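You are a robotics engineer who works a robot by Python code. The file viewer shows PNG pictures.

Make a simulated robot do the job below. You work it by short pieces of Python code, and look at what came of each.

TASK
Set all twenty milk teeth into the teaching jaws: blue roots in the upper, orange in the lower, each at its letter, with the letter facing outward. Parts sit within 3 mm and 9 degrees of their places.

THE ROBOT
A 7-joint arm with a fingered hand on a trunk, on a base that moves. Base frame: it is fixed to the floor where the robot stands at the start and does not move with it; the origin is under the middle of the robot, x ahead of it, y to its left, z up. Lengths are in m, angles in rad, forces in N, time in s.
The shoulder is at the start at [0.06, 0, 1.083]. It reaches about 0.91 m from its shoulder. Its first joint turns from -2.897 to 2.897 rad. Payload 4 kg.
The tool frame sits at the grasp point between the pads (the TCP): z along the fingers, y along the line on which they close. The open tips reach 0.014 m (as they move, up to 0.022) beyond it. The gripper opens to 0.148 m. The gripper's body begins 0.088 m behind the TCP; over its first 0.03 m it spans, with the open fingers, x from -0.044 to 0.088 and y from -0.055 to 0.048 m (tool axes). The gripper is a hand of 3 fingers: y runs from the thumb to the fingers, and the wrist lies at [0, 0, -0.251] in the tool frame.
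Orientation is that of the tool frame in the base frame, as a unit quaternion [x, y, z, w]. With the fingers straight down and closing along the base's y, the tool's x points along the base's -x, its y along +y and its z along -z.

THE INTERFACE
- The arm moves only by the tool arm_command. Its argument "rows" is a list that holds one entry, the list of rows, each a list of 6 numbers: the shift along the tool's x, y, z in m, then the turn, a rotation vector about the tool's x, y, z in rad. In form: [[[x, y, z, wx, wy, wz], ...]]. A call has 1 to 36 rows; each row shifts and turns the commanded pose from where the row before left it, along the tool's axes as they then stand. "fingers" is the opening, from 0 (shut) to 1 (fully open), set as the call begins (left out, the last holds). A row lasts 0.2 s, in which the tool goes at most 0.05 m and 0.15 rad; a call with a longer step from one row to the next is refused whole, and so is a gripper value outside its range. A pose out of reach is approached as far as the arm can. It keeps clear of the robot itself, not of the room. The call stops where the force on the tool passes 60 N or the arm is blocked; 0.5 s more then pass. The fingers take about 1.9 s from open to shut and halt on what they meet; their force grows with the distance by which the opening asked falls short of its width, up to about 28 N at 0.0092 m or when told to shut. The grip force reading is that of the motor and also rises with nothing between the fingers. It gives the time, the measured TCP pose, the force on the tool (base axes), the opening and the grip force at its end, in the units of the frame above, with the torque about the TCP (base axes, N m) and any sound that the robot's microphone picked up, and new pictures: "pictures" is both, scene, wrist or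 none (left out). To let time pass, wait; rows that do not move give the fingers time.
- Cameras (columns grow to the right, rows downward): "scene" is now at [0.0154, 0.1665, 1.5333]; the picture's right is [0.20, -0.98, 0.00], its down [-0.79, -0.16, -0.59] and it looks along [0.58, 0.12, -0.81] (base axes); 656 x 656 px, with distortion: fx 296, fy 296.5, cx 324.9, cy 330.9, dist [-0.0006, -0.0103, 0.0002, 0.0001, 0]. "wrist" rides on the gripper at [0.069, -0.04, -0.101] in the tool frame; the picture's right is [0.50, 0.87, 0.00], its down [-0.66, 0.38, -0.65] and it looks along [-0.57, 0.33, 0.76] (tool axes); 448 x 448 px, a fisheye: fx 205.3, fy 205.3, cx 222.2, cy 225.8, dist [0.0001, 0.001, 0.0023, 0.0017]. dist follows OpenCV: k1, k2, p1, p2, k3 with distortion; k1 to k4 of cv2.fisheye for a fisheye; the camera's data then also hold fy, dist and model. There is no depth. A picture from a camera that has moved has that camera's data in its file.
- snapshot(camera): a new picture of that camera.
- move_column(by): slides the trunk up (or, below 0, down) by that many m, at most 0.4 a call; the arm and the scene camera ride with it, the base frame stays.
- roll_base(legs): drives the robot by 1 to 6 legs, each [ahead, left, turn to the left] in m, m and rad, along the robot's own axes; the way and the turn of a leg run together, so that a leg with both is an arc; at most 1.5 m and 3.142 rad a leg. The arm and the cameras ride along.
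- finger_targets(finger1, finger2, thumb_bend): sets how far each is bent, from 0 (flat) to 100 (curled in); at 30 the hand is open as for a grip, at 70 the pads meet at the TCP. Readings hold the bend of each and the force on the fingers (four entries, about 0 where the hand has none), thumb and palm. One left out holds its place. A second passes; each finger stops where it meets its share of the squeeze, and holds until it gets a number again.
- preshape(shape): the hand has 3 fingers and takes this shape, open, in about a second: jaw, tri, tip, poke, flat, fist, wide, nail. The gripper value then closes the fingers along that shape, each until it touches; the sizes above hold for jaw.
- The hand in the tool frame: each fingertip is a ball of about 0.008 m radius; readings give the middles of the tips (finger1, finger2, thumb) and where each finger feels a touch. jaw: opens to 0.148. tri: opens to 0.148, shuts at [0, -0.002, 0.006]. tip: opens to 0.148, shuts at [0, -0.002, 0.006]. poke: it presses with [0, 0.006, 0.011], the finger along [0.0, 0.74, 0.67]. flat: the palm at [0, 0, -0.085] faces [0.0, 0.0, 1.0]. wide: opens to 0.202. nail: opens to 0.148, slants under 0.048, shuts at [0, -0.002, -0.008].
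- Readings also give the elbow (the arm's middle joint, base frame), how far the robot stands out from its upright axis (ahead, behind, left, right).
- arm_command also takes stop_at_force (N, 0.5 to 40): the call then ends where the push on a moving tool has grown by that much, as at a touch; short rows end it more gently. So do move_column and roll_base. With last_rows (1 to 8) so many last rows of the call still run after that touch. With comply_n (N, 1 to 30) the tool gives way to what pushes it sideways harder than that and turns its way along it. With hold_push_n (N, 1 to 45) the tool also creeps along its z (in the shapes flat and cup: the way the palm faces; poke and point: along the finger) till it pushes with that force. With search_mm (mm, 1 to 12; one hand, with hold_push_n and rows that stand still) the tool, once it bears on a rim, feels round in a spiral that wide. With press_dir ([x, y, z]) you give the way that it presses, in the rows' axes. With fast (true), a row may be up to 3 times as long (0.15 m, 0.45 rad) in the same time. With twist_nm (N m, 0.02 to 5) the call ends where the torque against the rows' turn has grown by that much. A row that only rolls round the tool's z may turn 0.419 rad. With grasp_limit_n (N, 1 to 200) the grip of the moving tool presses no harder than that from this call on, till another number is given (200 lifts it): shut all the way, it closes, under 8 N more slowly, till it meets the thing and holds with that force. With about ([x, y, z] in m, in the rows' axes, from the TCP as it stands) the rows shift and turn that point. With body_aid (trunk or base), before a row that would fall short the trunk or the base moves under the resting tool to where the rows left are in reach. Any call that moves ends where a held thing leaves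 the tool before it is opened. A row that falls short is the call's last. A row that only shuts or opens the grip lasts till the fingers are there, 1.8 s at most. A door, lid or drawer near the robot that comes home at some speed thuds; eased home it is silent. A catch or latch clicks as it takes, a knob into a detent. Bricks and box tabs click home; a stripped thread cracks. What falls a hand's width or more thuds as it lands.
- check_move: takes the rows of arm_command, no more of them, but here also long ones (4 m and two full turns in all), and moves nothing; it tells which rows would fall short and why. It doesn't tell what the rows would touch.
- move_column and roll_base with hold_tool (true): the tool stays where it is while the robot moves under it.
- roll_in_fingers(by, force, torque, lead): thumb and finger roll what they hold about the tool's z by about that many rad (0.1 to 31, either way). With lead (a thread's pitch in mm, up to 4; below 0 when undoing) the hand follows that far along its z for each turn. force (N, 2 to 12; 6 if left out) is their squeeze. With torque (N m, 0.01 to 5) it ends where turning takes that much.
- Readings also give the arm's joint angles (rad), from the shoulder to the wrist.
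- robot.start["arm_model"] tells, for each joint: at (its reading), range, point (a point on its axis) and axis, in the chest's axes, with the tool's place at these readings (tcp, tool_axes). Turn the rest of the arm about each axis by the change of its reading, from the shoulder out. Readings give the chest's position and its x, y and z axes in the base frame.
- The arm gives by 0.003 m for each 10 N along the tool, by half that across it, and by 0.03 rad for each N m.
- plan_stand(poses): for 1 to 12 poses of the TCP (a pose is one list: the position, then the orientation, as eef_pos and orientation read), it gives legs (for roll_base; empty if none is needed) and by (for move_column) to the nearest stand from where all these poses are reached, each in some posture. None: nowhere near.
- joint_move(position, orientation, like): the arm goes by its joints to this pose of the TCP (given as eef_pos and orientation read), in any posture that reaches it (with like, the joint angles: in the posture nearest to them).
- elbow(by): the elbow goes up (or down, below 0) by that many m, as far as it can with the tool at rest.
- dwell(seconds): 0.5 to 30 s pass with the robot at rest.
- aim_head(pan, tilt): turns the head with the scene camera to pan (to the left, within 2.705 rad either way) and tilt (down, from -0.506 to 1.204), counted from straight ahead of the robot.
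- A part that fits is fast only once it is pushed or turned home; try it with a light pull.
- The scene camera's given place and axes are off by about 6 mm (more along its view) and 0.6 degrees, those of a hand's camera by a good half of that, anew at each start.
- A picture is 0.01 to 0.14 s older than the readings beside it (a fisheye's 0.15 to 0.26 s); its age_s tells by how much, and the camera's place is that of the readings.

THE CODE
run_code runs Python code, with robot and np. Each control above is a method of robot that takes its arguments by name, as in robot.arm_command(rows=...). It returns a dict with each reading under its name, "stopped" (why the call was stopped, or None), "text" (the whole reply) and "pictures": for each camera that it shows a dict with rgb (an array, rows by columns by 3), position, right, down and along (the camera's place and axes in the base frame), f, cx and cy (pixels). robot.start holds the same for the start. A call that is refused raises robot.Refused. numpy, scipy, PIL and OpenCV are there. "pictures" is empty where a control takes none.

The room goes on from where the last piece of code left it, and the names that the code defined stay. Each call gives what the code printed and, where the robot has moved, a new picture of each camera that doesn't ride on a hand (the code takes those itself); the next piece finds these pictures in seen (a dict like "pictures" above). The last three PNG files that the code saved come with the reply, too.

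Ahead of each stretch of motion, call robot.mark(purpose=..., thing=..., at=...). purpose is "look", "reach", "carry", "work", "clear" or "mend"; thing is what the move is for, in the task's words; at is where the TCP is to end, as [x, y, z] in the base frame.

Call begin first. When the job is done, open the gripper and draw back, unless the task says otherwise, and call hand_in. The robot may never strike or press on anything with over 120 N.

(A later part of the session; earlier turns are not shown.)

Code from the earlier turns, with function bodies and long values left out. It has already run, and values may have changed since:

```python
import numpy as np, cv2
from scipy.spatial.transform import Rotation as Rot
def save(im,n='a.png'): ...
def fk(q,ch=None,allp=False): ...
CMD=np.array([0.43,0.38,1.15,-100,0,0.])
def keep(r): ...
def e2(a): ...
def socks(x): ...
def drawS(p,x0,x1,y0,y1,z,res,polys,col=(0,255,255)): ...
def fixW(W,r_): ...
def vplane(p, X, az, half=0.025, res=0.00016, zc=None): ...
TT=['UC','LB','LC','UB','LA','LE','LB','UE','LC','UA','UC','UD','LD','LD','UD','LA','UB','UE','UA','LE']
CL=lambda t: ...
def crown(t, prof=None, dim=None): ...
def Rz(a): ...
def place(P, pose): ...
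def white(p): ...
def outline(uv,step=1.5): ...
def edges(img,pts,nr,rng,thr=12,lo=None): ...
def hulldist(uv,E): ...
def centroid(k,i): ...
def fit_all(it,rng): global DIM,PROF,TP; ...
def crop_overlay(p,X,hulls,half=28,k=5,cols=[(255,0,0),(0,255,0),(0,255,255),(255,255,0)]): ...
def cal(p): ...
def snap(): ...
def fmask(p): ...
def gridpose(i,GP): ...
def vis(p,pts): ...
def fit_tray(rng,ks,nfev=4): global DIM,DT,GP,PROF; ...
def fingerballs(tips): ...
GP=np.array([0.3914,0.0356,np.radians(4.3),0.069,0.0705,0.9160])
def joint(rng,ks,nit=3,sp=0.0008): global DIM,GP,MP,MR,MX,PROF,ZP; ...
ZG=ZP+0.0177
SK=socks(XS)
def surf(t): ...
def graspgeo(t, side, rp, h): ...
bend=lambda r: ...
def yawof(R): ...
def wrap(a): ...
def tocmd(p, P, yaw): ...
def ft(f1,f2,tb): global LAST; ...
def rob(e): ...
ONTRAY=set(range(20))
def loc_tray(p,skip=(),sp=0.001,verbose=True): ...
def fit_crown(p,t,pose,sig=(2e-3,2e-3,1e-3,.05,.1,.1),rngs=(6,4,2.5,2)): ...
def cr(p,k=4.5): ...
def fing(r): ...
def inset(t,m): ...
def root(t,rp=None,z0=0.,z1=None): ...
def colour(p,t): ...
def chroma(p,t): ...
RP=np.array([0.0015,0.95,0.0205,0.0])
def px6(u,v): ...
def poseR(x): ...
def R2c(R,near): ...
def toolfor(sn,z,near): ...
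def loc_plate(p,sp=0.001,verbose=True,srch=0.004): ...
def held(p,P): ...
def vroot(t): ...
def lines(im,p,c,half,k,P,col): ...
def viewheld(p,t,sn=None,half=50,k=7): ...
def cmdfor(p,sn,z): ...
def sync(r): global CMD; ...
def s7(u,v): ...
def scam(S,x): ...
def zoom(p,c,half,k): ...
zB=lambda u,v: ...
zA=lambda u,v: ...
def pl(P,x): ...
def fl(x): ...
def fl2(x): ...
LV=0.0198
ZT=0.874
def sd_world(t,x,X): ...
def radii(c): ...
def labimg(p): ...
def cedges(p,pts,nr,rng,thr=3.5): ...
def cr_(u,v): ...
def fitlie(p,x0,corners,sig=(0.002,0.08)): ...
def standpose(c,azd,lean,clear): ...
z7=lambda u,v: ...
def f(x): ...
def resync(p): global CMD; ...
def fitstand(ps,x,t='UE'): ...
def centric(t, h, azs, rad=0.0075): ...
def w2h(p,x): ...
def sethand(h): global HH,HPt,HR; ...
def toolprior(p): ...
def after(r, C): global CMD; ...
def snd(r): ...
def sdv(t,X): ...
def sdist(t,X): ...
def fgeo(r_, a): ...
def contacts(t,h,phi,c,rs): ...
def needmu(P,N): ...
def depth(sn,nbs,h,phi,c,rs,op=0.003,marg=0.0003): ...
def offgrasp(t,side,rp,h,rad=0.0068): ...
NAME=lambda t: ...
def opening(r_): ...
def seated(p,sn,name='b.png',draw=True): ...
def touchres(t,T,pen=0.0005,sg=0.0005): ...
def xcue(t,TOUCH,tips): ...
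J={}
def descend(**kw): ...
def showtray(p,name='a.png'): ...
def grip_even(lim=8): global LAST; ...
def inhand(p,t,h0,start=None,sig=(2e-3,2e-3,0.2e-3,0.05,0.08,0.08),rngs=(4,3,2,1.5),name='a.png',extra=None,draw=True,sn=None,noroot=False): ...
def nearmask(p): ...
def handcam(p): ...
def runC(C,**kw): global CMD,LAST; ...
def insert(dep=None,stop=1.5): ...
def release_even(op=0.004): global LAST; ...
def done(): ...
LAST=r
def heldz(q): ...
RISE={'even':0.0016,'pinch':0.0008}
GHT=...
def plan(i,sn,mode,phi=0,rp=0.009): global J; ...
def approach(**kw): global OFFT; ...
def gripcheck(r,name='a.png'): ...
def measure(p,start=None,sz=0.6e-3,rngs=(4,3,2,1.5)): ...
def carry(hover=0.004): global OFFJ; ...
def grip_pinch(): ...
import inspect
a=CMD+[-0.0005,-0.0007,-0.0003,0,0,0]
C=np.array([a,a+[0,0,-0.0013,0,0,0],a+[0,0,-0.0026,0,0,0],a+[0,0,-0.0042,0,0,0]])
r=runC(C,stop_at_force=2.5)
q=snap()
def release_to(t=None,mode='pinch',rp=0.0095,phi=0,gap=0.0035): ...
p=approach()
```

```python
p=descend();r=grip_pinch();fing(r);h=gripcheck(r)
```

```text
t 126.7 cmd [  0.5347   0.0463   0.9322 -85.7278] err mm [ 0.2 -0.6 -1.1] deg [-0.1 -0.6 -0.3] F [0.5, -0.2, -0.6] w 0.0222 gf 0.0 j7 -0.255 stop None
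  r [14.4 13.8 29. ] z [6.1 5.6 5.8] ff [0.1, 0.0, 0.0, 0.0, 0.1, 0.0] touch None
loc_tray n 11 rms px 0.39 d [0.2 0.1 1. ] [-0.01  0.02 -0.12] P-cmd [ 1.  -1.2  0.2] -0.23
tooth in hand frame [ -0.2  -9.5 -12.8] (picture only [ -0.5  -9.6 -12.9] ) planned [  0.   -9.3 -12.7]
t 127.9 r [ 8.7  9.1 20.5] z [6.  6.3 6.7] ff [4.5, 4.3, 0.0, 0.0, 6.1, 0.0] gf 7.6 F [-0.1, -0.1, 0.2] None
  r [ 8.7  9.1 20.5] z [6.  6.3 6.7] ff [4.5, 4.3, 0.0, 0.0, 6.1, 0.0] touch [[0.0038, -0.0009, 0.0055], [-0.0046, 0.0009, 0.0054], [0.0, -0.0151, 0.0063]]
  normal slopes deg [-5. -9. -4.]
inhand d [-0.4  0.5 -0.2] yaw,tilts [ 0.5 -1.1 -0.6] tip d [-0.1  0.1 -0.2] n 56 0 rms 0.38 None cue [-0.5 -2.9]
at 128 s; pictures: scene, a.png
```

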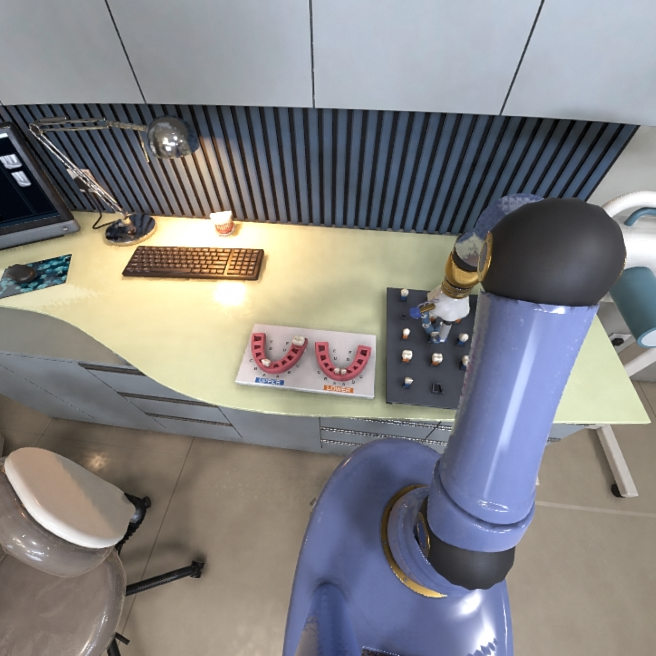

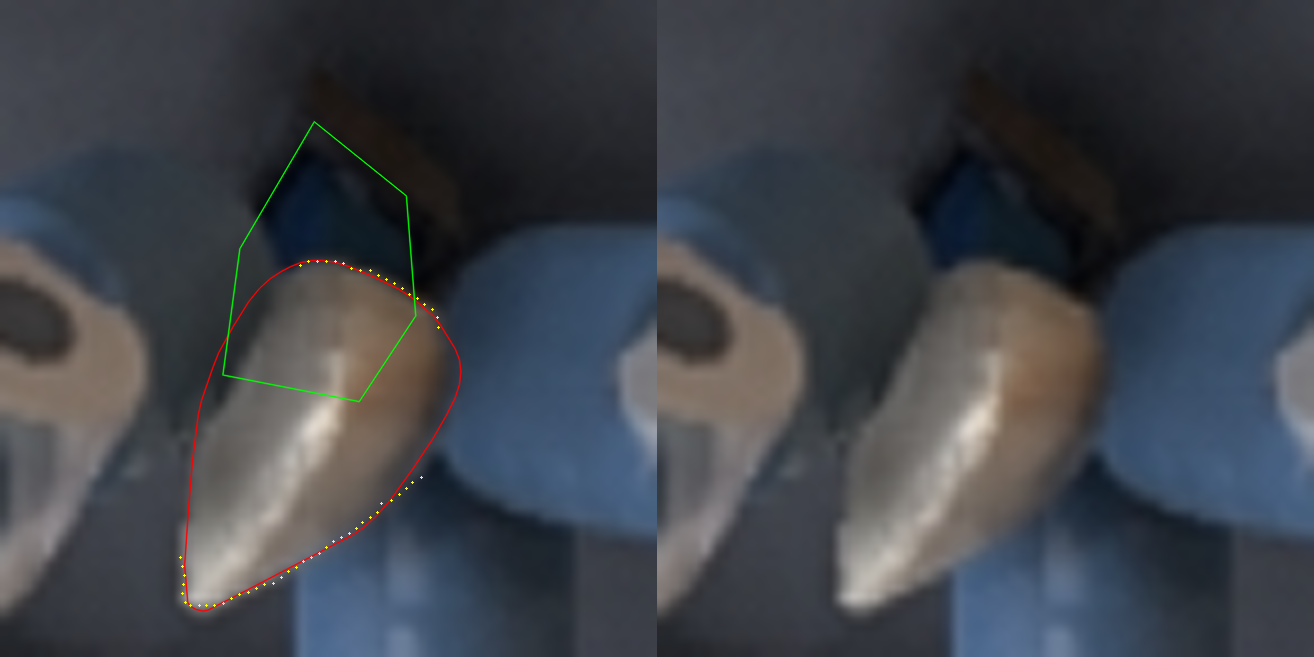

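```python
p=carry()
```

```text
t 131.4 cmd [  0.3824   0.4179   0.9458 -70.586 ] err mm [ 0.8  0.3 -2. ] deg [ 0.1 -0.3 -0.2] F [0.2, 0.2, 0.2] w 0.0104 gf 7.6 j7 0.555 stop None
  r [ 8.7  8.3 19.7] z [6.  5.2 5.1] ff [4.7, 4.3, 0.1, 0.1, 6.4, 0.1] touch [[0.0051, -0.0004, 0.0062], [-0.0027, 0.0007, 0.005], [0.0, -0.0145, 0.006]]
loc_plate n 7 rms px 0.08 d [-0.2 -0.1 -0.7] [-0.   -0.01 -0.01] P-cmd [ 0.3 -0.1 -2.6] [-0.04 -0.27 -0.24]
inhand d [-0.8  1.8  0.7] yaw,tilts [ 2.5 -2.3  2.8] tip d [-1.8  1.   0.8] n 58 35 rms 0.39 0.55 cue [ 1.1 -1.8]
tip [0.5 2.5 3. ] crown [ 1.3  1.6 23.5]
at 131 s; pictures: scene, a.png
```

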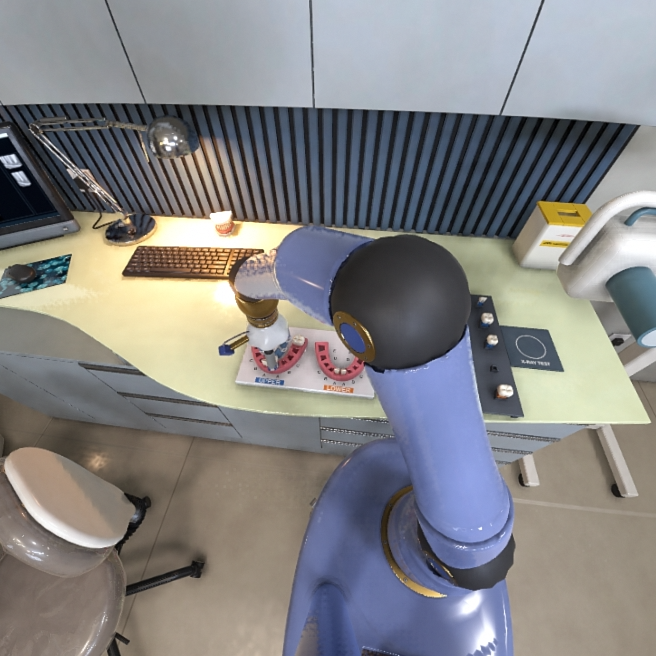

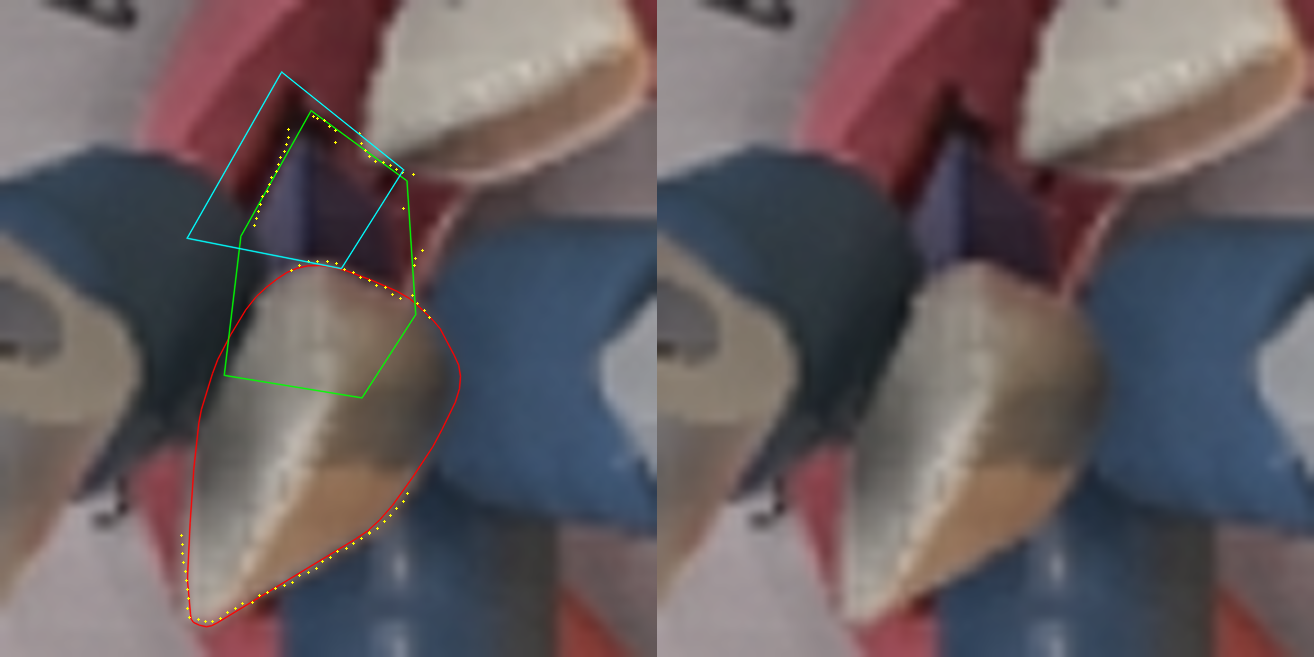

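```python
print(LV)
p=J['over'];im=p['rgb'].astype(np.float32)
s=(im[...,2]-im[...,0])/(im[...,2]+im[...,0]+20)
c=(222,195);half=30;k=10
a=cv2.resize(np.clip((s[c[1]-half:c[1]+half,c[0]-half:c[0]+half]+0.4)/0.8*255,0,255).astype(np.uint8),None,fx=k,fy=k,interpolation=cv2.INTER_CUBIC)
b=cv2.resize(np.clip(im[c[1]-half:c[1]+half,c[0]-half:c[0]+half]*2,0,255).astype(np.uint8),None,fx=k,fy=k,interpolation=cv2.INTER_CUBIC)
save(np.hstack([np.dstack([a]*3),b]),'a.png')
```

```text
0.0198
at 131 s; pictures: a.png
```

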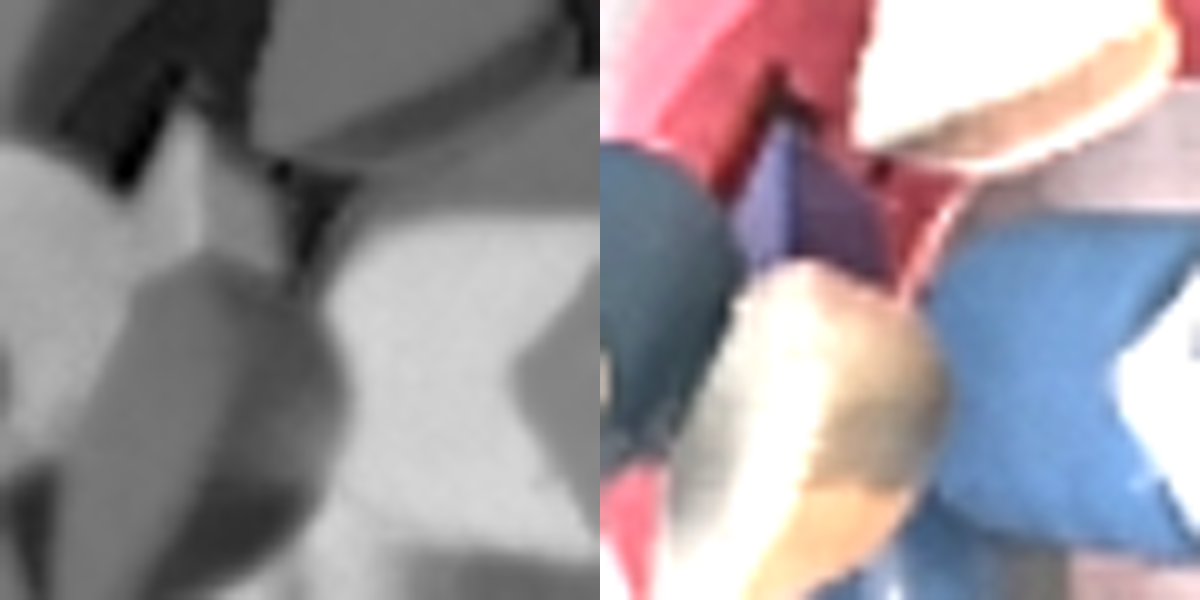

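```python
def rootsig(p,t):
    key='rs'+t[0]
    if key not in p:
        im=p['rgb'].astype(np.float32)
        p[key]=((im[...,2]-im[...,0])/(im[...,2]+im[...,0]+20) if t[0]=='U' else (im[...,1]-im[...,2])/(im[...,1]+im[...,2]+20))*100
    return p[key]
src=inspect.getsource(inhand)
src=src.replace("E2,ok=cedges(q,pts,nr,rg);ok&=vis","E2,ok=edges(rootsig(p,t),pts,nr,rg,thr=4);ok&=vis")
import linecache
def redefine(src,tag):
    fn='<%s>'%tag;linecache.cache[fn]=(len(src),None,src.splitlines(True),fn);exec(compile(src,fn,'exec'),globals())
inhand_old=inhand
redefine(src,'inhand2')
measure(J['over'],start=J['hp']);None
```

```text
inhand d [-0.   1.5  0.8] yaw,tilts [ 1.3 -2.6 -3.5] tip d [1.2 0.5 0.9] n 57 35 rms 0.54 0.35 cue [ 0.9 -1.8]
tip [ 1.1 -0.4  3.1] crown [ 1.2  0.7 23.6]
at 131 s; pictures: a.png
```

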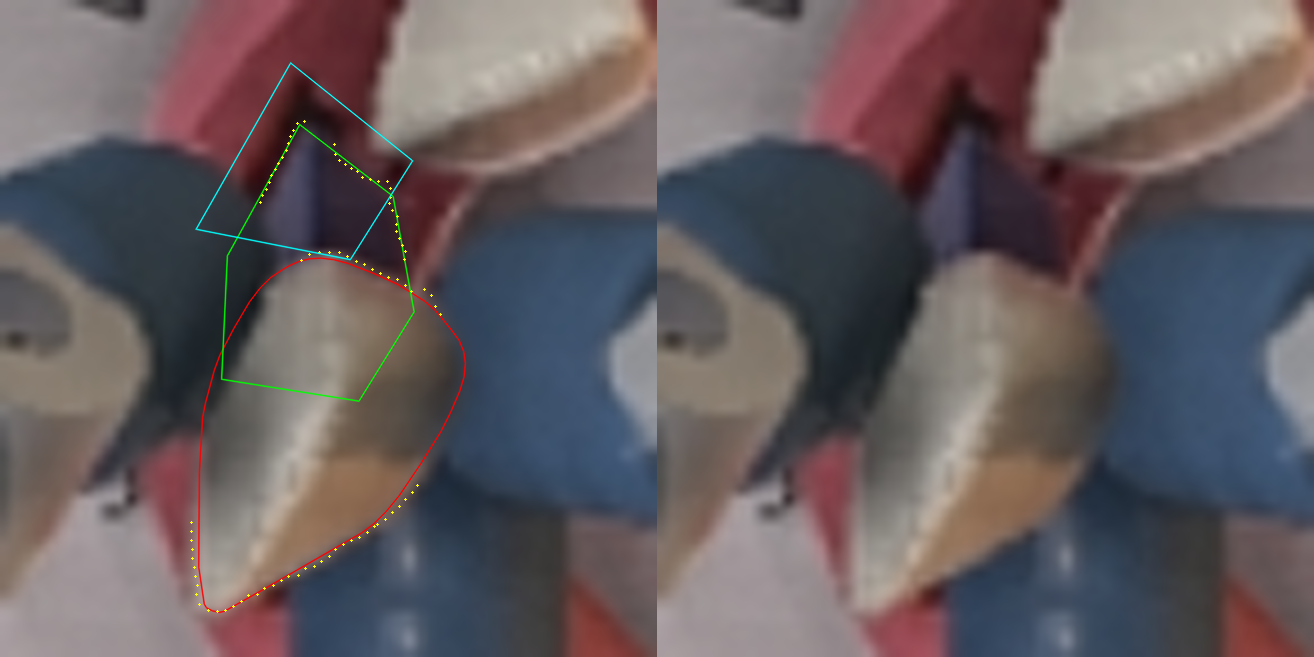

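```python
def cmp(ps,c=(222,210),half=36,k=9,g=1.0):
    out=[]
    for p in ps:
        im=p['rgb'][c[1]-half:c[1]+half,c[0]-half:c[0]+half].astype(np.float32)/255
        im=cv2.resize(np.clip(im**0.6*255,0,255).astype(np.uint8),None,fx=k,fy=k,interpolation=cv2.INTER_CUBIC)
        for v in range(0,2*half,6):
            for u in range(0,2*half,6): cv2.circle(im,(u*k,v*k),1,(255,255,0),-1)
        out.append(im)
    save(np.hstack(out),'b.png')
cmp([J['held'],J['over']])
print(J['touch'],J['held']['tips'],J['over']['tips'])
```

```text
[[[0.0038, -0.0009, 0.0055], [-0.0046, 0.0009, 0.0054], [0.0, -0.0151, 0.0063]], [[0.0051, -0.0004, 0.0062], [-0.0027, 0.0007, 0.005], [0.0, -0.0145, 0.006]]] [[ 0.0067  0.0055  0.006 ]
 [-0.0072  0.0055  0.0063]
 [-0.0006 -0.0205  0.0067]] [[ 0.0067  0.0055  0.006 ]
 [-0.0073  0.004   0.0052]
 [ 0.     -0.0197  0.0051]]
at 131 s; pictures: b.png
```

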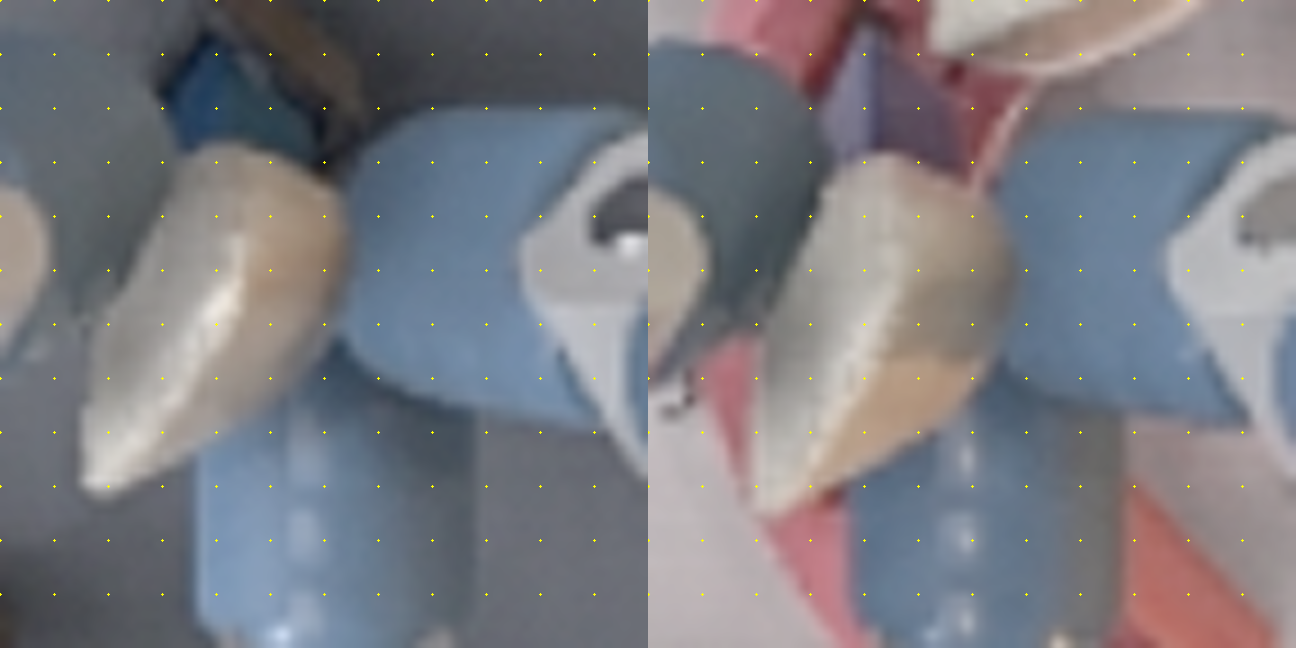

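```python
RISE['pinch']=0.0013
def tipnow(q):
    e=(held(q,np.array([[0,0,-0.0205]]))[0]-np.r_[SK[J['sn']]['c'],ZG]);print('tip now',(e*1e3).round(1));return e
def more(dxy,dz,stop=2.5):
    a=CMD+[dxy[0],dxy[1],-0.0002,0,0,0];n=max(1,int(np.ceil(dz/0.0015)))
    C=np.array([a+[0,0,-dz*k/n,0,0,0] for k in range(n+1)])
    robot.mark(purpose='carry',thing=NAME(J['t']),at=C[-1][:3].tolist())
    r=runC(C,stop_at_force=stop);fing(r);q=snap();loc_plate(q,sp=0.0008);J['in']=q;tipnow(q)
    save(np.hstack([zoom(J['over'],(222,205),36,9),zoom(q,(222,205),36,9)]),'a.png');return r
r=insert(dep=0.007,stop=2);heldz(J['in'])
```

```text
t 133.3 cmd [  0.3811   0.4165   0.9359 -71.1684] err mm [ 2.7  0.5 -2.2] deg [-0.1 -0.5  0. ] F [-0.3, -1.0, 0.3] w 0.0104 gf 7.5 j7 0.522 stop None
  r [ 8.7  8.3 19.7] z [6.  5.2 5.1] ff [4.8, 4.6, 0.0, 0.0, 6.8, 0.1] touch [[0.0049, 0.0003, 0.0066], [-0.0034, 0.001, 0.0059], [0.0017, -0.0144, 0.0058]]
loc_plate n 6 rms px 0.1 d [ 0.1 -0.9  0.6] [-0.   -0.   -0.08] P-cmd [ 1.1 -0.1 -0.6] [-0.08 -0.4  -0.07]
tip now [ 0.9  0.  -5.1]
held vs estimate mm [0.2 0.5 1.4] [ 0.5 -0.3  0. ]
at 133 s; pictures: scene, a.png
```

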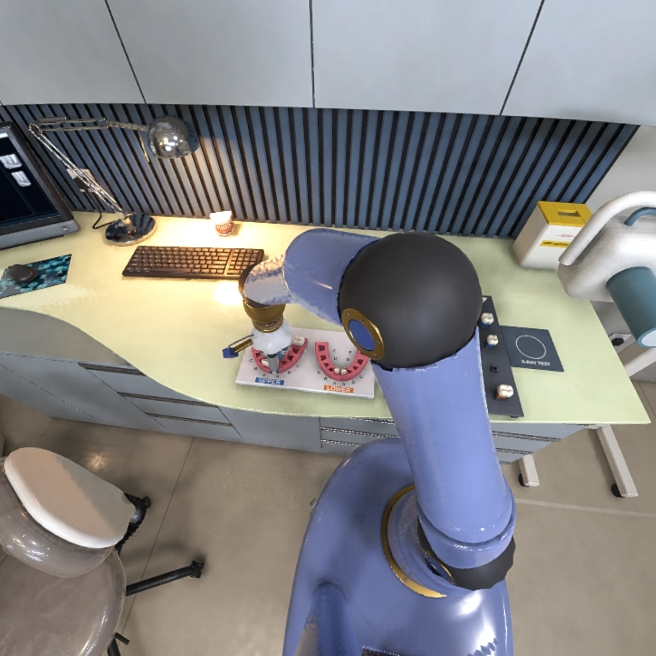

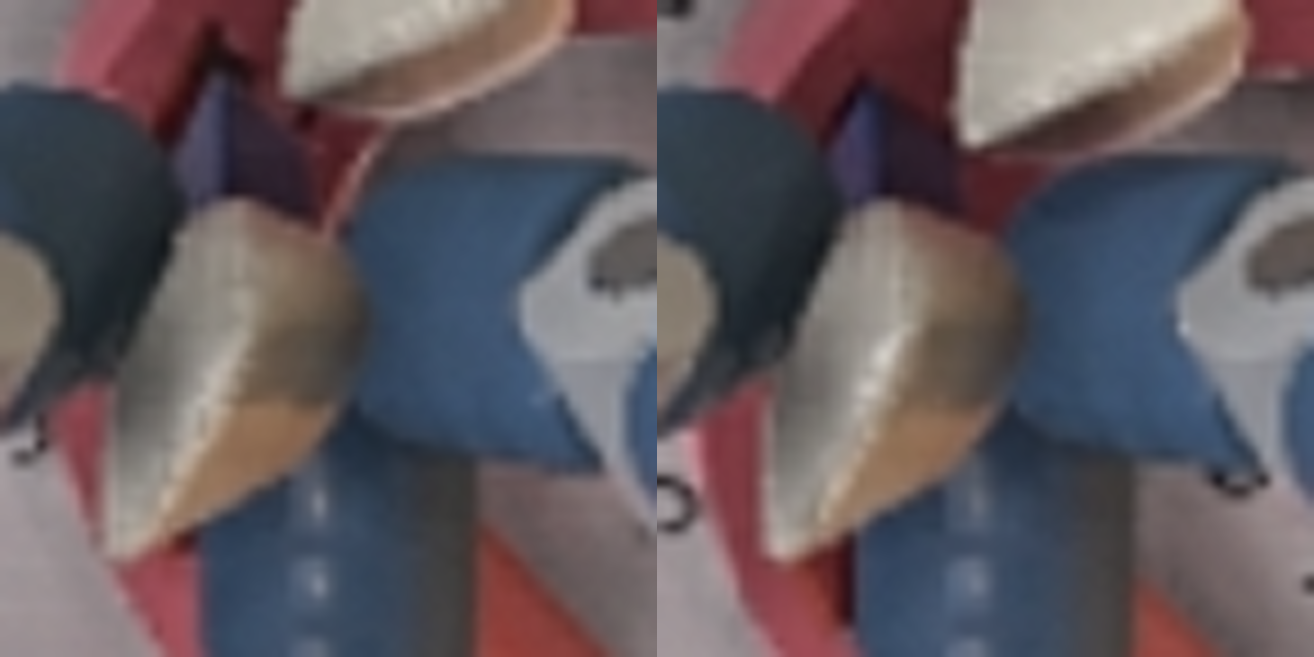

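```python
r=more((-0.0004,-0.0006),0.003);heldz(J['in'])
for t in ('UB','LB','UC','LC'): print(t,GHT[t],np.array(offgrasp(t,1,0.0095,GHT[t],0.0072)[1])*1e3)
if not r['stopped']: d=release_to('UB')
```

```text
t 134.3 cmd [  0.3807   0.4159   0.9327 -71.1684] err mm [ 2.2  1.  -1.1] deg [ 0.  -0.4 -0.1] F [0.2, -0.4, 0.1] w 0.0104 gf 7.6 j7 0.52 stop None
  r [ 8.7  8.3 19.7] z [6.  5.2 5.1] ff [4.9, 4.5, 0.1, 0.0, 6.7, 0.0] touch [[0.0057, -0.0004, 0.0061], [-0.0028, 0.0007, 0.0048], [0.001, -0.0137, 0.0057]]
loc_plate n 6 rms px 0.09 d [-0.6  0.2  0.1] [0.   0.   0.06] P-cmd [ 1.1 -0.  -1.4] [-0.03 -0.47 -0.07]
tip now [ 0.6 -0.5 -9.1]
held vs estimate mm [-0.1  0.2  1.5] [-0.1  0.5 -0.5]
UB 0.0058 [22.5057  9.5     9.5   ]
LB 0.006 [21.3933  9.5     9.5   ]
UC 0.008 [27.5014  9.5     9.5   ]
LC 0.008 [24.0308  9.5     9.5   ]
next [26. 13. 13.] min [27.1 12.5 12.5]
t 135.3 r [13.1 13.7 28.6] z [6.3 5.5 5.8] ff [0.1, 0.0, 0.0, 0.0, 0.0, 0.0] gf 0.0 F [0.7, 0.1, 1.2] None
seat UAr d mm [-0.   0.2 -0.5] deg [ 0.1 -0.1  0.1] n 78
at 135 s; pictures: scene, a.png, b.png
```

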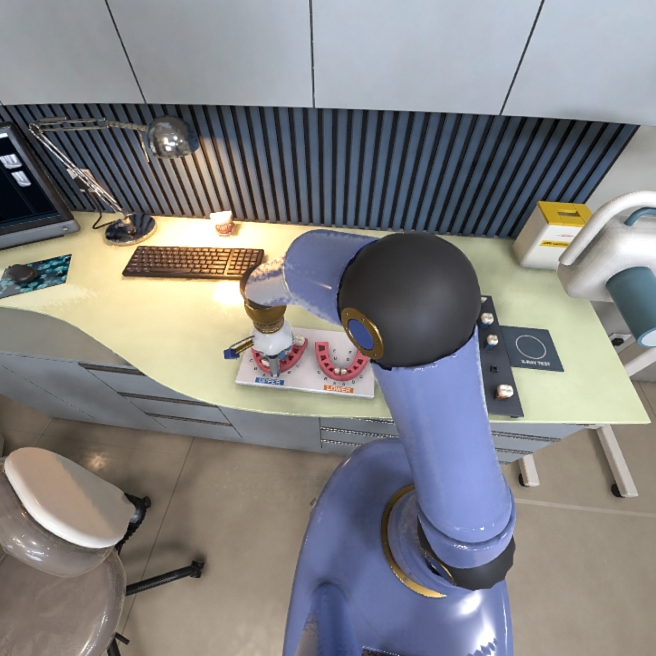

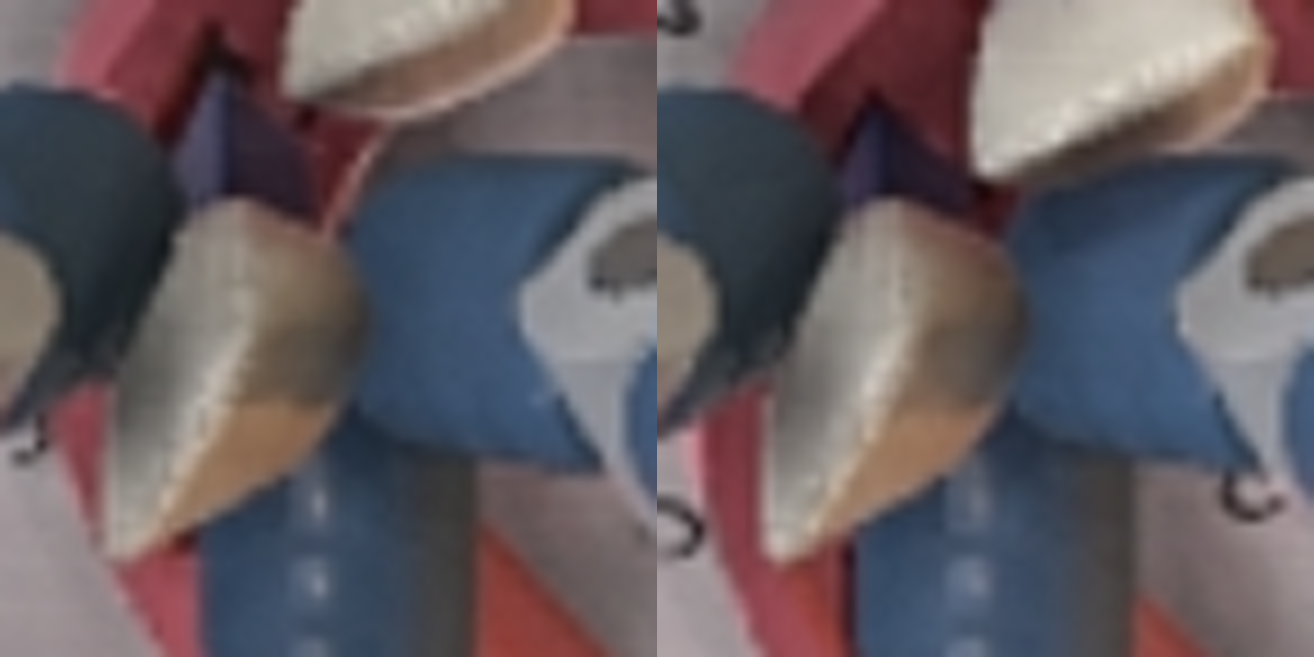

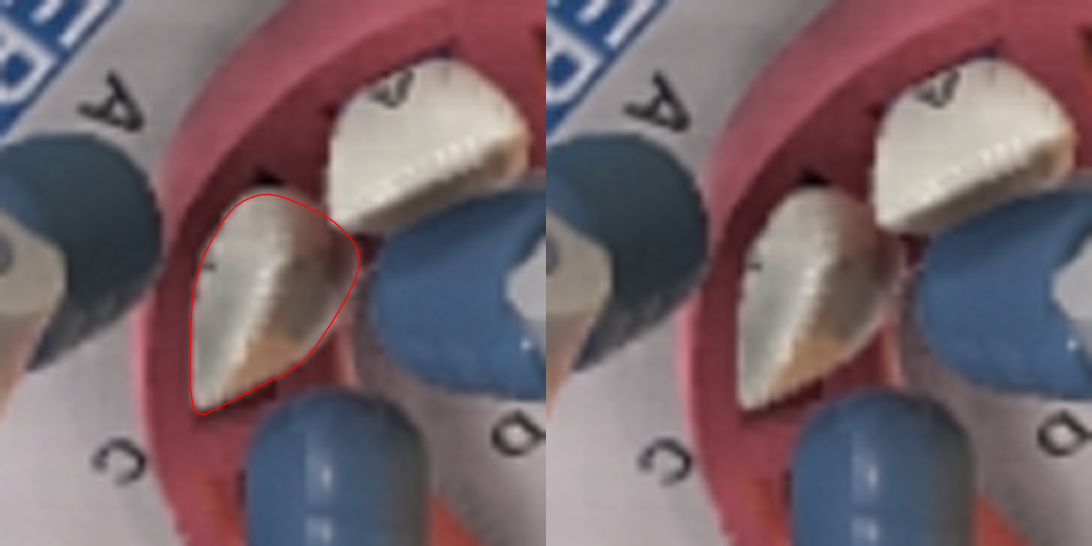

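```python
def insert(dep=None,stop=2.0):
    p=J['over'];sn=J['sn'];dep=min(J['dep']+0.0005,0.0145) if dep is None else dep
    a=cmdfor(p,sn,ZG+0.0205+0.0026)
    aw=(p['P']-p['position'])[:2];aw/=np.linalg.norm(aw);a[:2]+=np.array([-0.0007,-0.0003])+0.0005*aw
    n=int(np.ceil(max(np.linalg.norm(a[:3]-CMD[:3])/0.0025,np.linalg.norm(a[3:]-CMD[3:])/2.5)))
    C=[CMD+(a-CMD)*(k+1)/n for k in range(n)];z=0.0026
    while z>-dep+1e-5:
        z=max(-dep,z-(0.0013 if z>-0.003 else 0.0028));C.append(a+[0,0,z-0.0026,0,0,0])
    robot.mark(purpose='carry',thing=NAME(J['t']),at=C[-1][:3].tolist())
    r=runC(np.array(C),stop_at_force=stop);fing(r);q=snap();loc_plate(q,sp=0.0008);J['in']=q;J['tip']=tipnow(q);heldz(q)
    save(np.hstack([zoom(p,(222,205),36,9),zoom(q,(222,205),36,9)]),'a.png');return r
for i in sorted(ONTRAY): print(i,TT[i],gridpose(i,GP)[:2].round(3))
print({k:(v['c'].round(3).tolist(),round(np.degrees(v['az']))) for k,v in SK.items()})
plan(3,'UBr','pinch',rp=0.0095)
p=approach();showtray(p,'b.png')
```

```text
0 UC [0.656 0.125]
1 LB [0.662 0.055]
2 LC [ 0.667 -0.015]
3 UB [ 0.672 -0.085]
5 LE [0.594 0.05 ]
6 LB [ 0.599 -0.02 ]
7 UE [ 0.604 -0.09 ]
8 LC [0.521 0.115]
10 UC [ 0.531 -0.025]
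11 UD [ 0.536 -0.095]
12 LD [0.453 0.11 ]
13 LD [0.458 0.04 ]
14 UD [ 0.463 -0.03 ]
16 UB [0.385 0.105]
19 LE [ 0.401 -0.105]
{'LAl': ([0.384, 0.268], 174), 'LAr': ([0.385, 0.253], 194), 'LBl': ([0.389, 0.283], 151), 'LBr': ([0.392, 0.239], 217), 'LCl': ([0.4, 0.296], 132), 'LCr': ([0.405, 0.228], 237), 'LDl': ([0.418, 0.308], 116), 'LDr': ([0.425, 0.219], 252), 'LEl': ([0.445, 0.317], 105), 'LEr': ([0.452, 0.213], 263), 'UAl': ([0.372, 0.437], 168), 'UAr': ([0.374, 0.415], 200), 'UBl': ([0.381, 0.454], 141), 'UBr': ([0.385, 0.399], 227), 'UCl': ([0.397, 0.468], 124), 'UCr': ([0.403, 0.388], 245), 'UDl': ([0.417, 0.478], 111), 'UDr': ([0.424, 0.381], 257), 'UEl': ([0.442, 0.485], 104), 'UEr': ([0.45, 0.377], 264)}
UBr from 3 pinch c [-8.2  0. ] rs [22.5  9.5  9.5] psi -85.8 neighbours ['UAr'] depth 6.5
t 139.0 cmd [  0.6793  -0.0836   0.964  -85.8236] err mm [ 0.4 -0.3  1.6] deg [-0.2 -0.3  0. ] F [0.5, -1.1, -1.1] w 0.0224 gf 0.0 j7 -0.428 stop None
loc_tray n 5 rms px 0.28 d [ 0.5  0.4 -0.1] [-0.07 -0.01  0.01] P-cmd [ 0.7 -0.6  1.9] -0.02
at 139 s; pictures: scene, b.png
```

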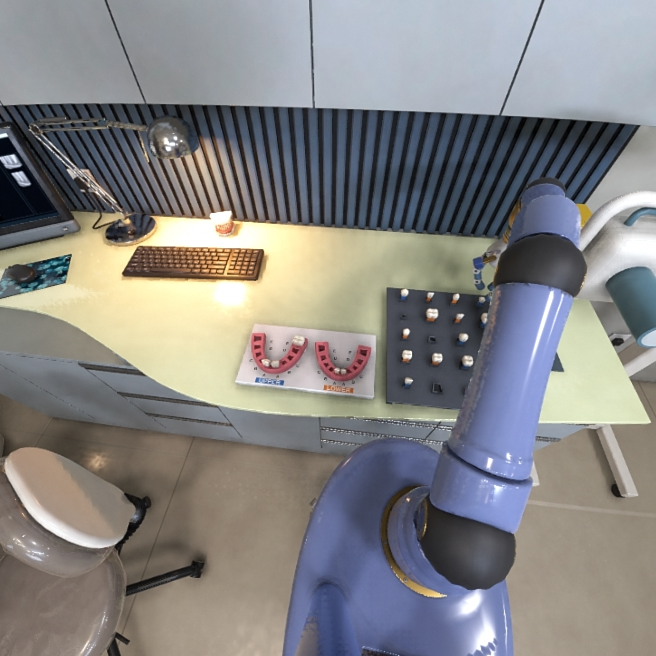

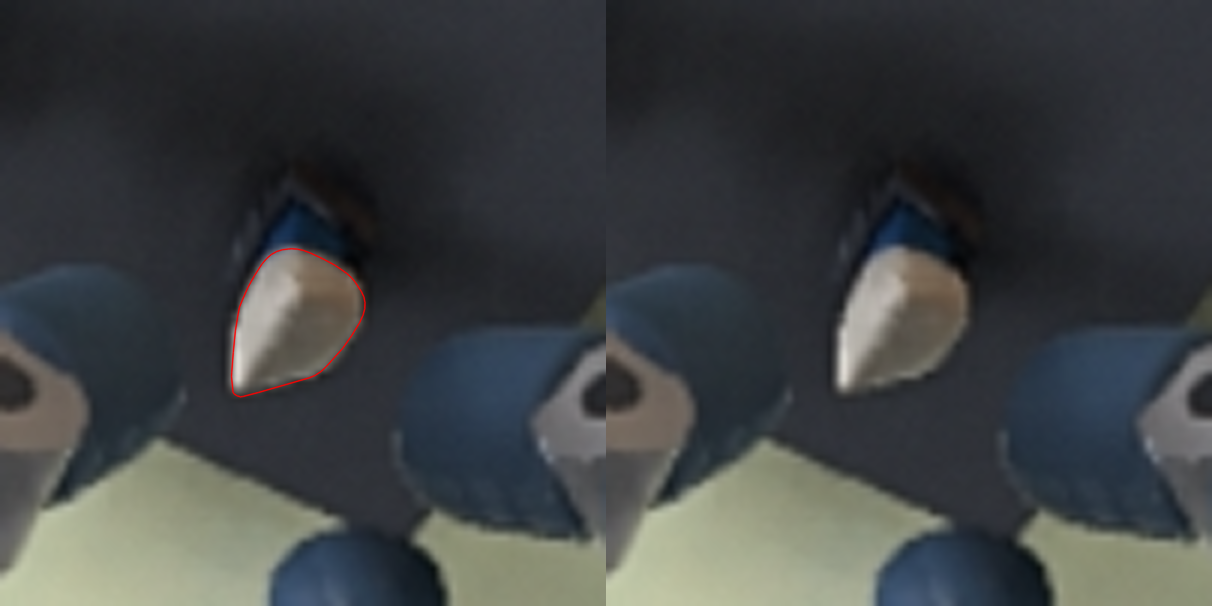

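```python
def take():
    p=descend();r=grip_pinch() if J['mode']=='pinch' else grip_even(8)
    h=gripcheck(r,'b.png');ff=r['finger forces'];dh=h-J['hp']
    ok=min(ff[0],ff[1],ff[4])>2.5 and np.abs(np.degrees(dh[3:])).max()<5.5 and np.abs(dh[:3]).max()<0.002
    print('grip ok',ok);return ok
if take(): p=carry(0.005)
```

```text
t 140.2 cmd [  0.6792  -0.0838   0.9299 -85.8024] err mm [0.6 0.7 0.3] deg [-0.1 -0.5  0.1] F [-0.8, 1.1, -0.3] w 0.0224 gf 0.1 j7 -0.435 stop None
  r [13.1 13.7 28.6] z [6.3 5.6 5.8] ff [0.1, 0.1, 0.1, 0.1, 0.0, 0.1] touch None
loc_tray n 4 rms px 0.33 d [ 0.2 -0.1  0.4] [-0.08 -0.09 -0.07] P-cmd [ 1.1 -0.5  1.2] -0.06
tooth in hand frame [ -0.   -8.4 -11.9] (picture only [ -0.   -8.6 -11.5] ) planned [  0.   -8.2 -12.3]
t 141.5 r [ 8.7  8.7 18.5] z [5.8 5.9 6.8] ff [4.3, 3.5, 0.0, 0.0, 6.1, 0.0] gf 7.2 F [-0.3, 0.8, 0.0] None
  normal slopes deg [10.  6. -6.]
inhand d [-0.1  0.4 -0.1] yaw,tilts [-0.2 -0.5 -0.3] tip d [-0.   0.2 -0.1] n 40 0 rms 0.39 None cue [-0.4 -0.7]
grip ok True
t 143.0 cmd [  0.3905   0.4044   0.9432 -42.5328] err mm [ 259.4 -437.    44.1] deg [ -0.3   0.3 -39. ] F [0.2, -0.2, -0.9] w 0.0033 gf 0.0 j7 -0.424 stop stopped in row 6: the held thing left the tool; the commanded pose is now the measured one
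  r [ 5.8  6.1 17.2] z [3.5 4.6 6.5] ff [0.1, 0.0, 0.0, 0.0, 0.1, 0.0] touch None
at 143 s; pictures: scene, b.png
```

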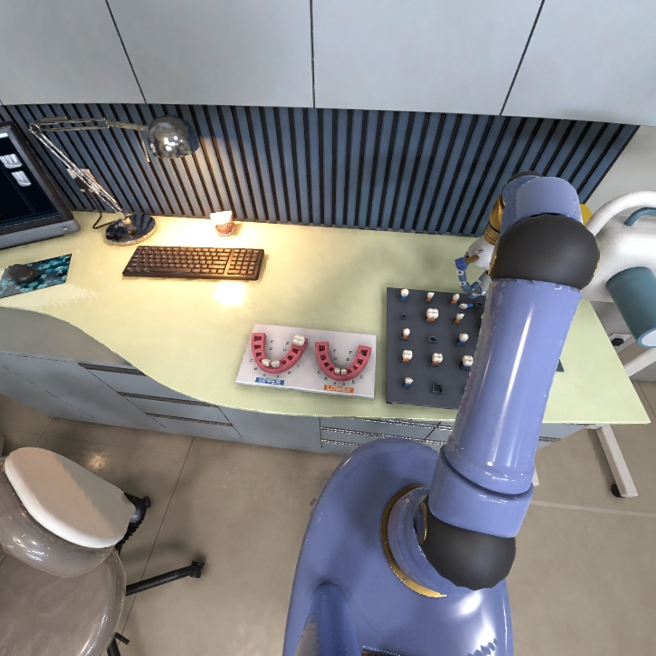

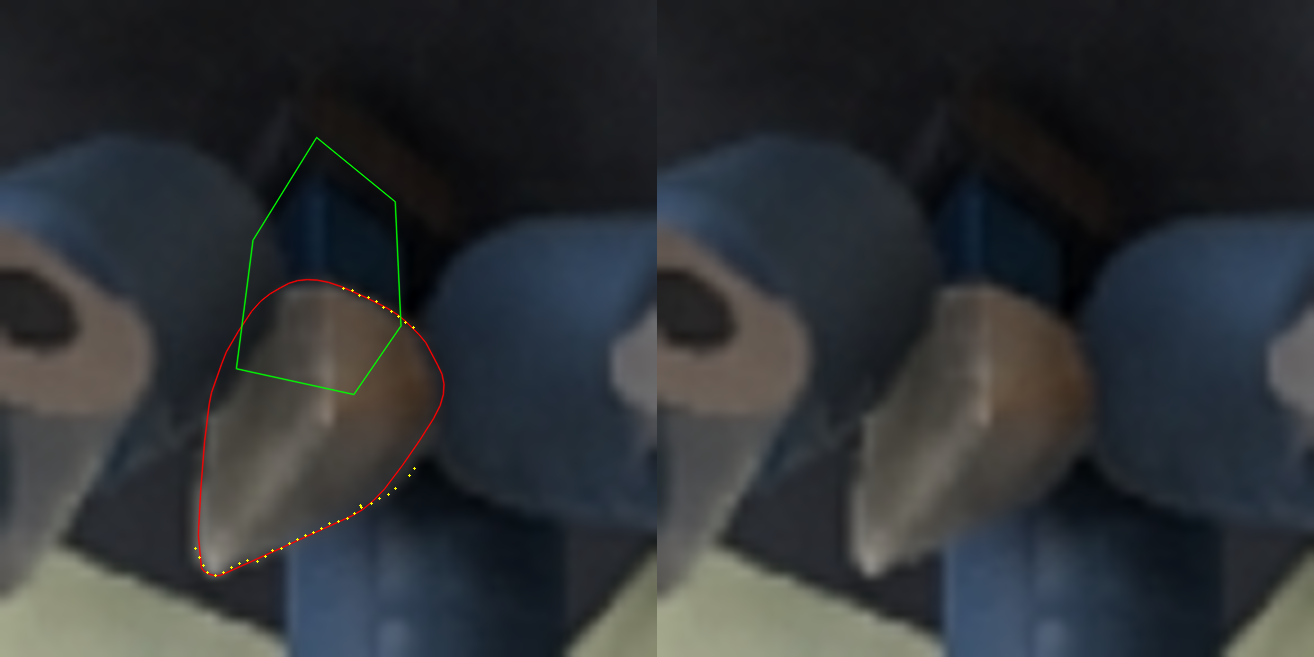

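```python
print(LAST['text'])
q=keep(robot.snapshot(camera='wrist'));s=robot.snapshot(camera='scene')
save(cv2.resize((255*(q['rgb']/255.)**0.65).astype(np.uint8),None,fx=2.5,fy=2.5,interpolation=cv2.INTER_CUBIC),'a.png')
im=(s['pictures']['scene'] if 'pictures' in s else s)['rgb']
save(cv2.resize(im[250:430,370:550],None,fx=6,fy=6,interpolation=cv2.INTER_CUBIC),'b.png')
```

```text
time: 143.0
eef_pos: [0.6499, -0.0326, 0.9873]
orientation: [0.653, 0.757, 0.003, 0.003]
contact_force: [0.2, -0.2, -0.9]
wrist_torque: [0.01, -0.01, 0.02]
width: 0.0033
grasp_force: 0.0
shape: fingers
bend: [72.0, 71.0, 66.0]
finger forces: [0.1, 0.0, 0.0, 0.0, 0.1, 0.0]
fingertips: [[0.0057, 0.001, 0.0035], [-0.0061, 0.0003, 0.0046], [-0.0005, -0.0172, 0.0065]]
joint angles: [0.012, 0.691, -0.257, 1.262, 0.176, 1.201, -0.424]
elbow: [0.3397, 0.0461, 1.3203]
joints allow a turn about the tool's z of: [3.84, -2.967]
trunk travel left (down, up): [-0.517, 0.073]
robot x, y, heading: [0.0368, 0.0579, 0.0]
stands out: [0.658, 0.324, 0.339, 0.307]
chest position: [0.0399, 0.0595, 1.0825]
chest axes: [[1.0, -0.0002, -0.0003], [0.0002, 1.0, 0.0], [0.0003, 0.0, 1.0]]
head pan, tilt: [0.204, 0.935]
heard: thud
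stopped in row 6: the held thing left the tool; the commanded pose is now the measured one
at 143 s; pictures: a.png, b.png
```

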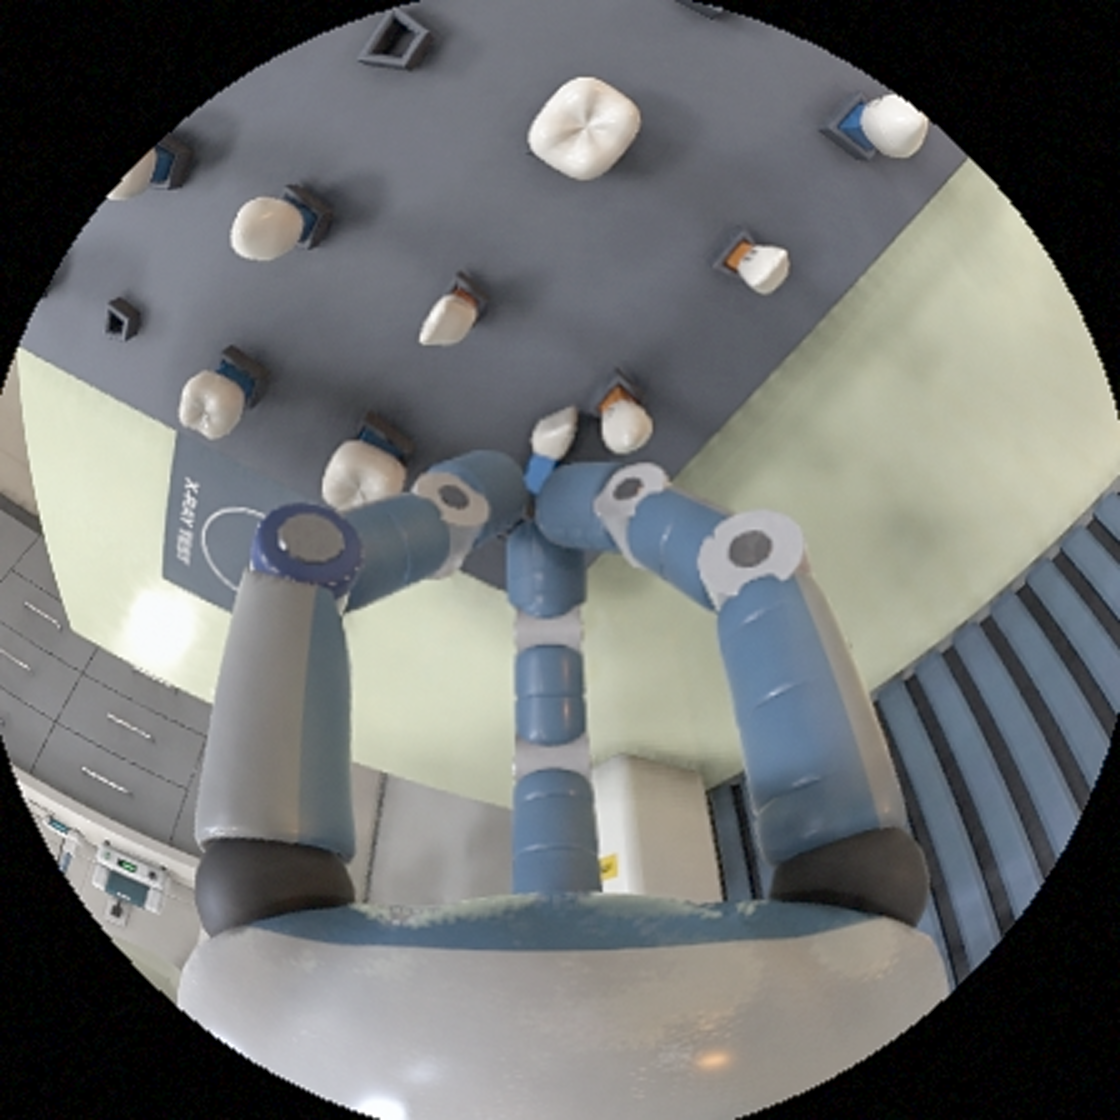

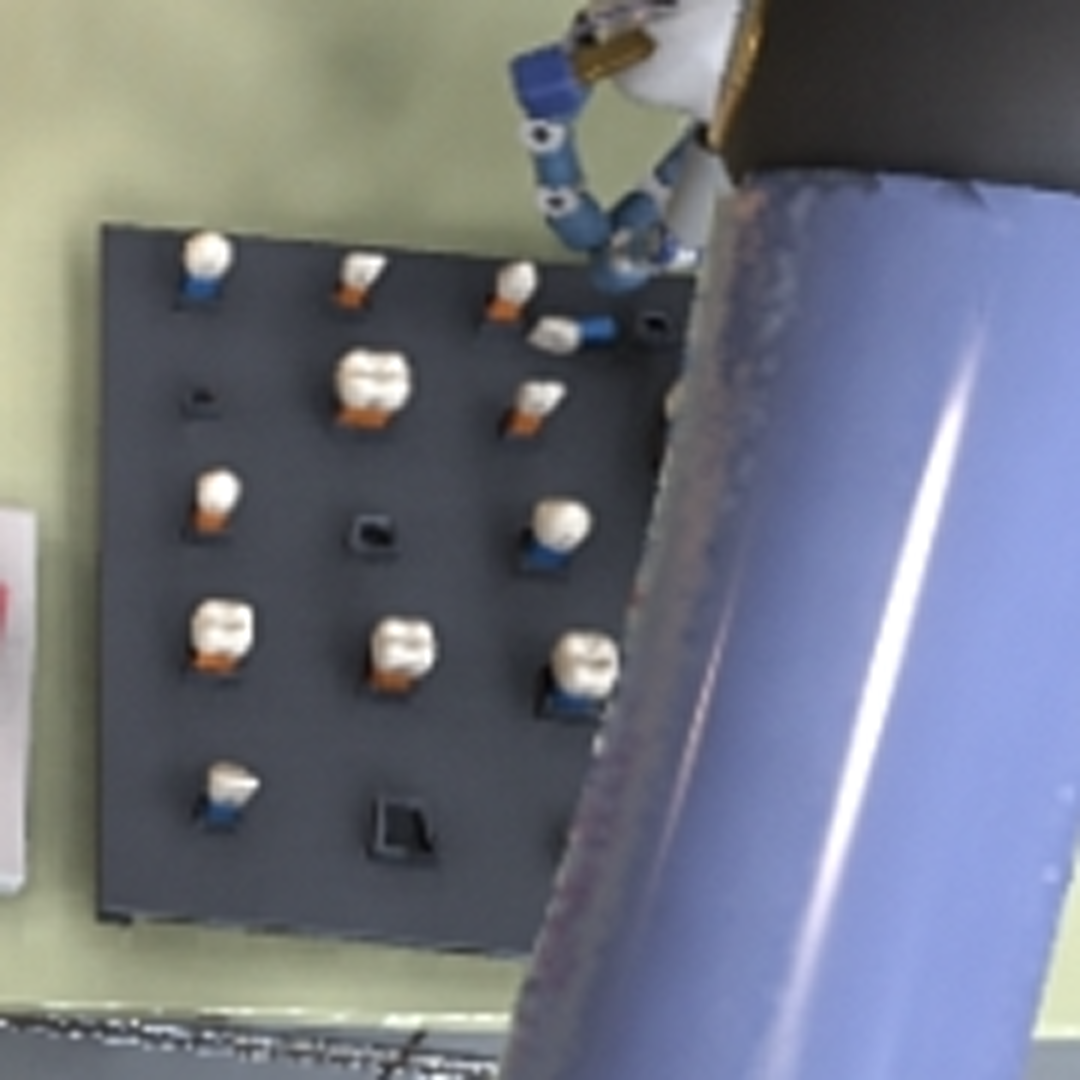

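```python
JF=J
print(J['touch'],ZT)
R_=Rot.from_quat(LAST['orientation']).as_matrix();CMD=np.r_[LAST['eef_pos'],R2c(R_,-82)];print(CMD)
q=snap();loc_tray(q,sp=0.001);loc_tray(q,sp=0.001);QL=q
print(q['P'],R2c(q['R'],-82),fk(q['q'])[0],R2c(fk(q['q'])[1],-82))
z=zoom(q,(228,175),32,16);save((255*(z/255.)**0.7).astype(np.uint8),'a.png')
print(inset('UB',RP[0]),SK['UBr'])
```

```text
[[[0.0034, 0.0004, 0.0068], [-0.0035, 0.0009, 0.0065], [0.0005, -0.0123, 0.0062]], None] 0.874
[  0.6499  -0.0326   0.9873 -81.5631   0.0358  -0.485 ]
loc_tray n 7 rms px 0.29 d [ 0.1  0.1 -0.5] [-0.04 -0.1  -0.  ] P-cmd [-1.   0.8  0.1] 0.11
loc_tray n 7 rms px 0.29 d [-0.1  0.   0.1] [-0.04 -0.07  0.01] P-cmd [-1.1  0.8  0.2] 0.12
[ 0.6488 -0.0318  0.9875] [np.float64(-81.44853588304241), np.float64(-0.1313599982427539), np.float64(-0.689469140337605)] [ 0.6486 -0.0314  0.9886] [np.float64(-81.4315339785739), np.float64(-0.0271221351507549), np.float64(-0.5244175585385075)]
(np.float64(0.011169980989390352), np.float64(0.006915112401118547), np.float64(0.008556959518771785)) {'c': array([0.3854, 0.3985]), 'az': np.float64(3.9665980377868264), 'wo': np.float64(0.014619272757490072), 'wi': np.float64(0.009023478622588494), 'd': np.float64(0.011253692774371197)}
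at 143 s; pictures: a.png
```

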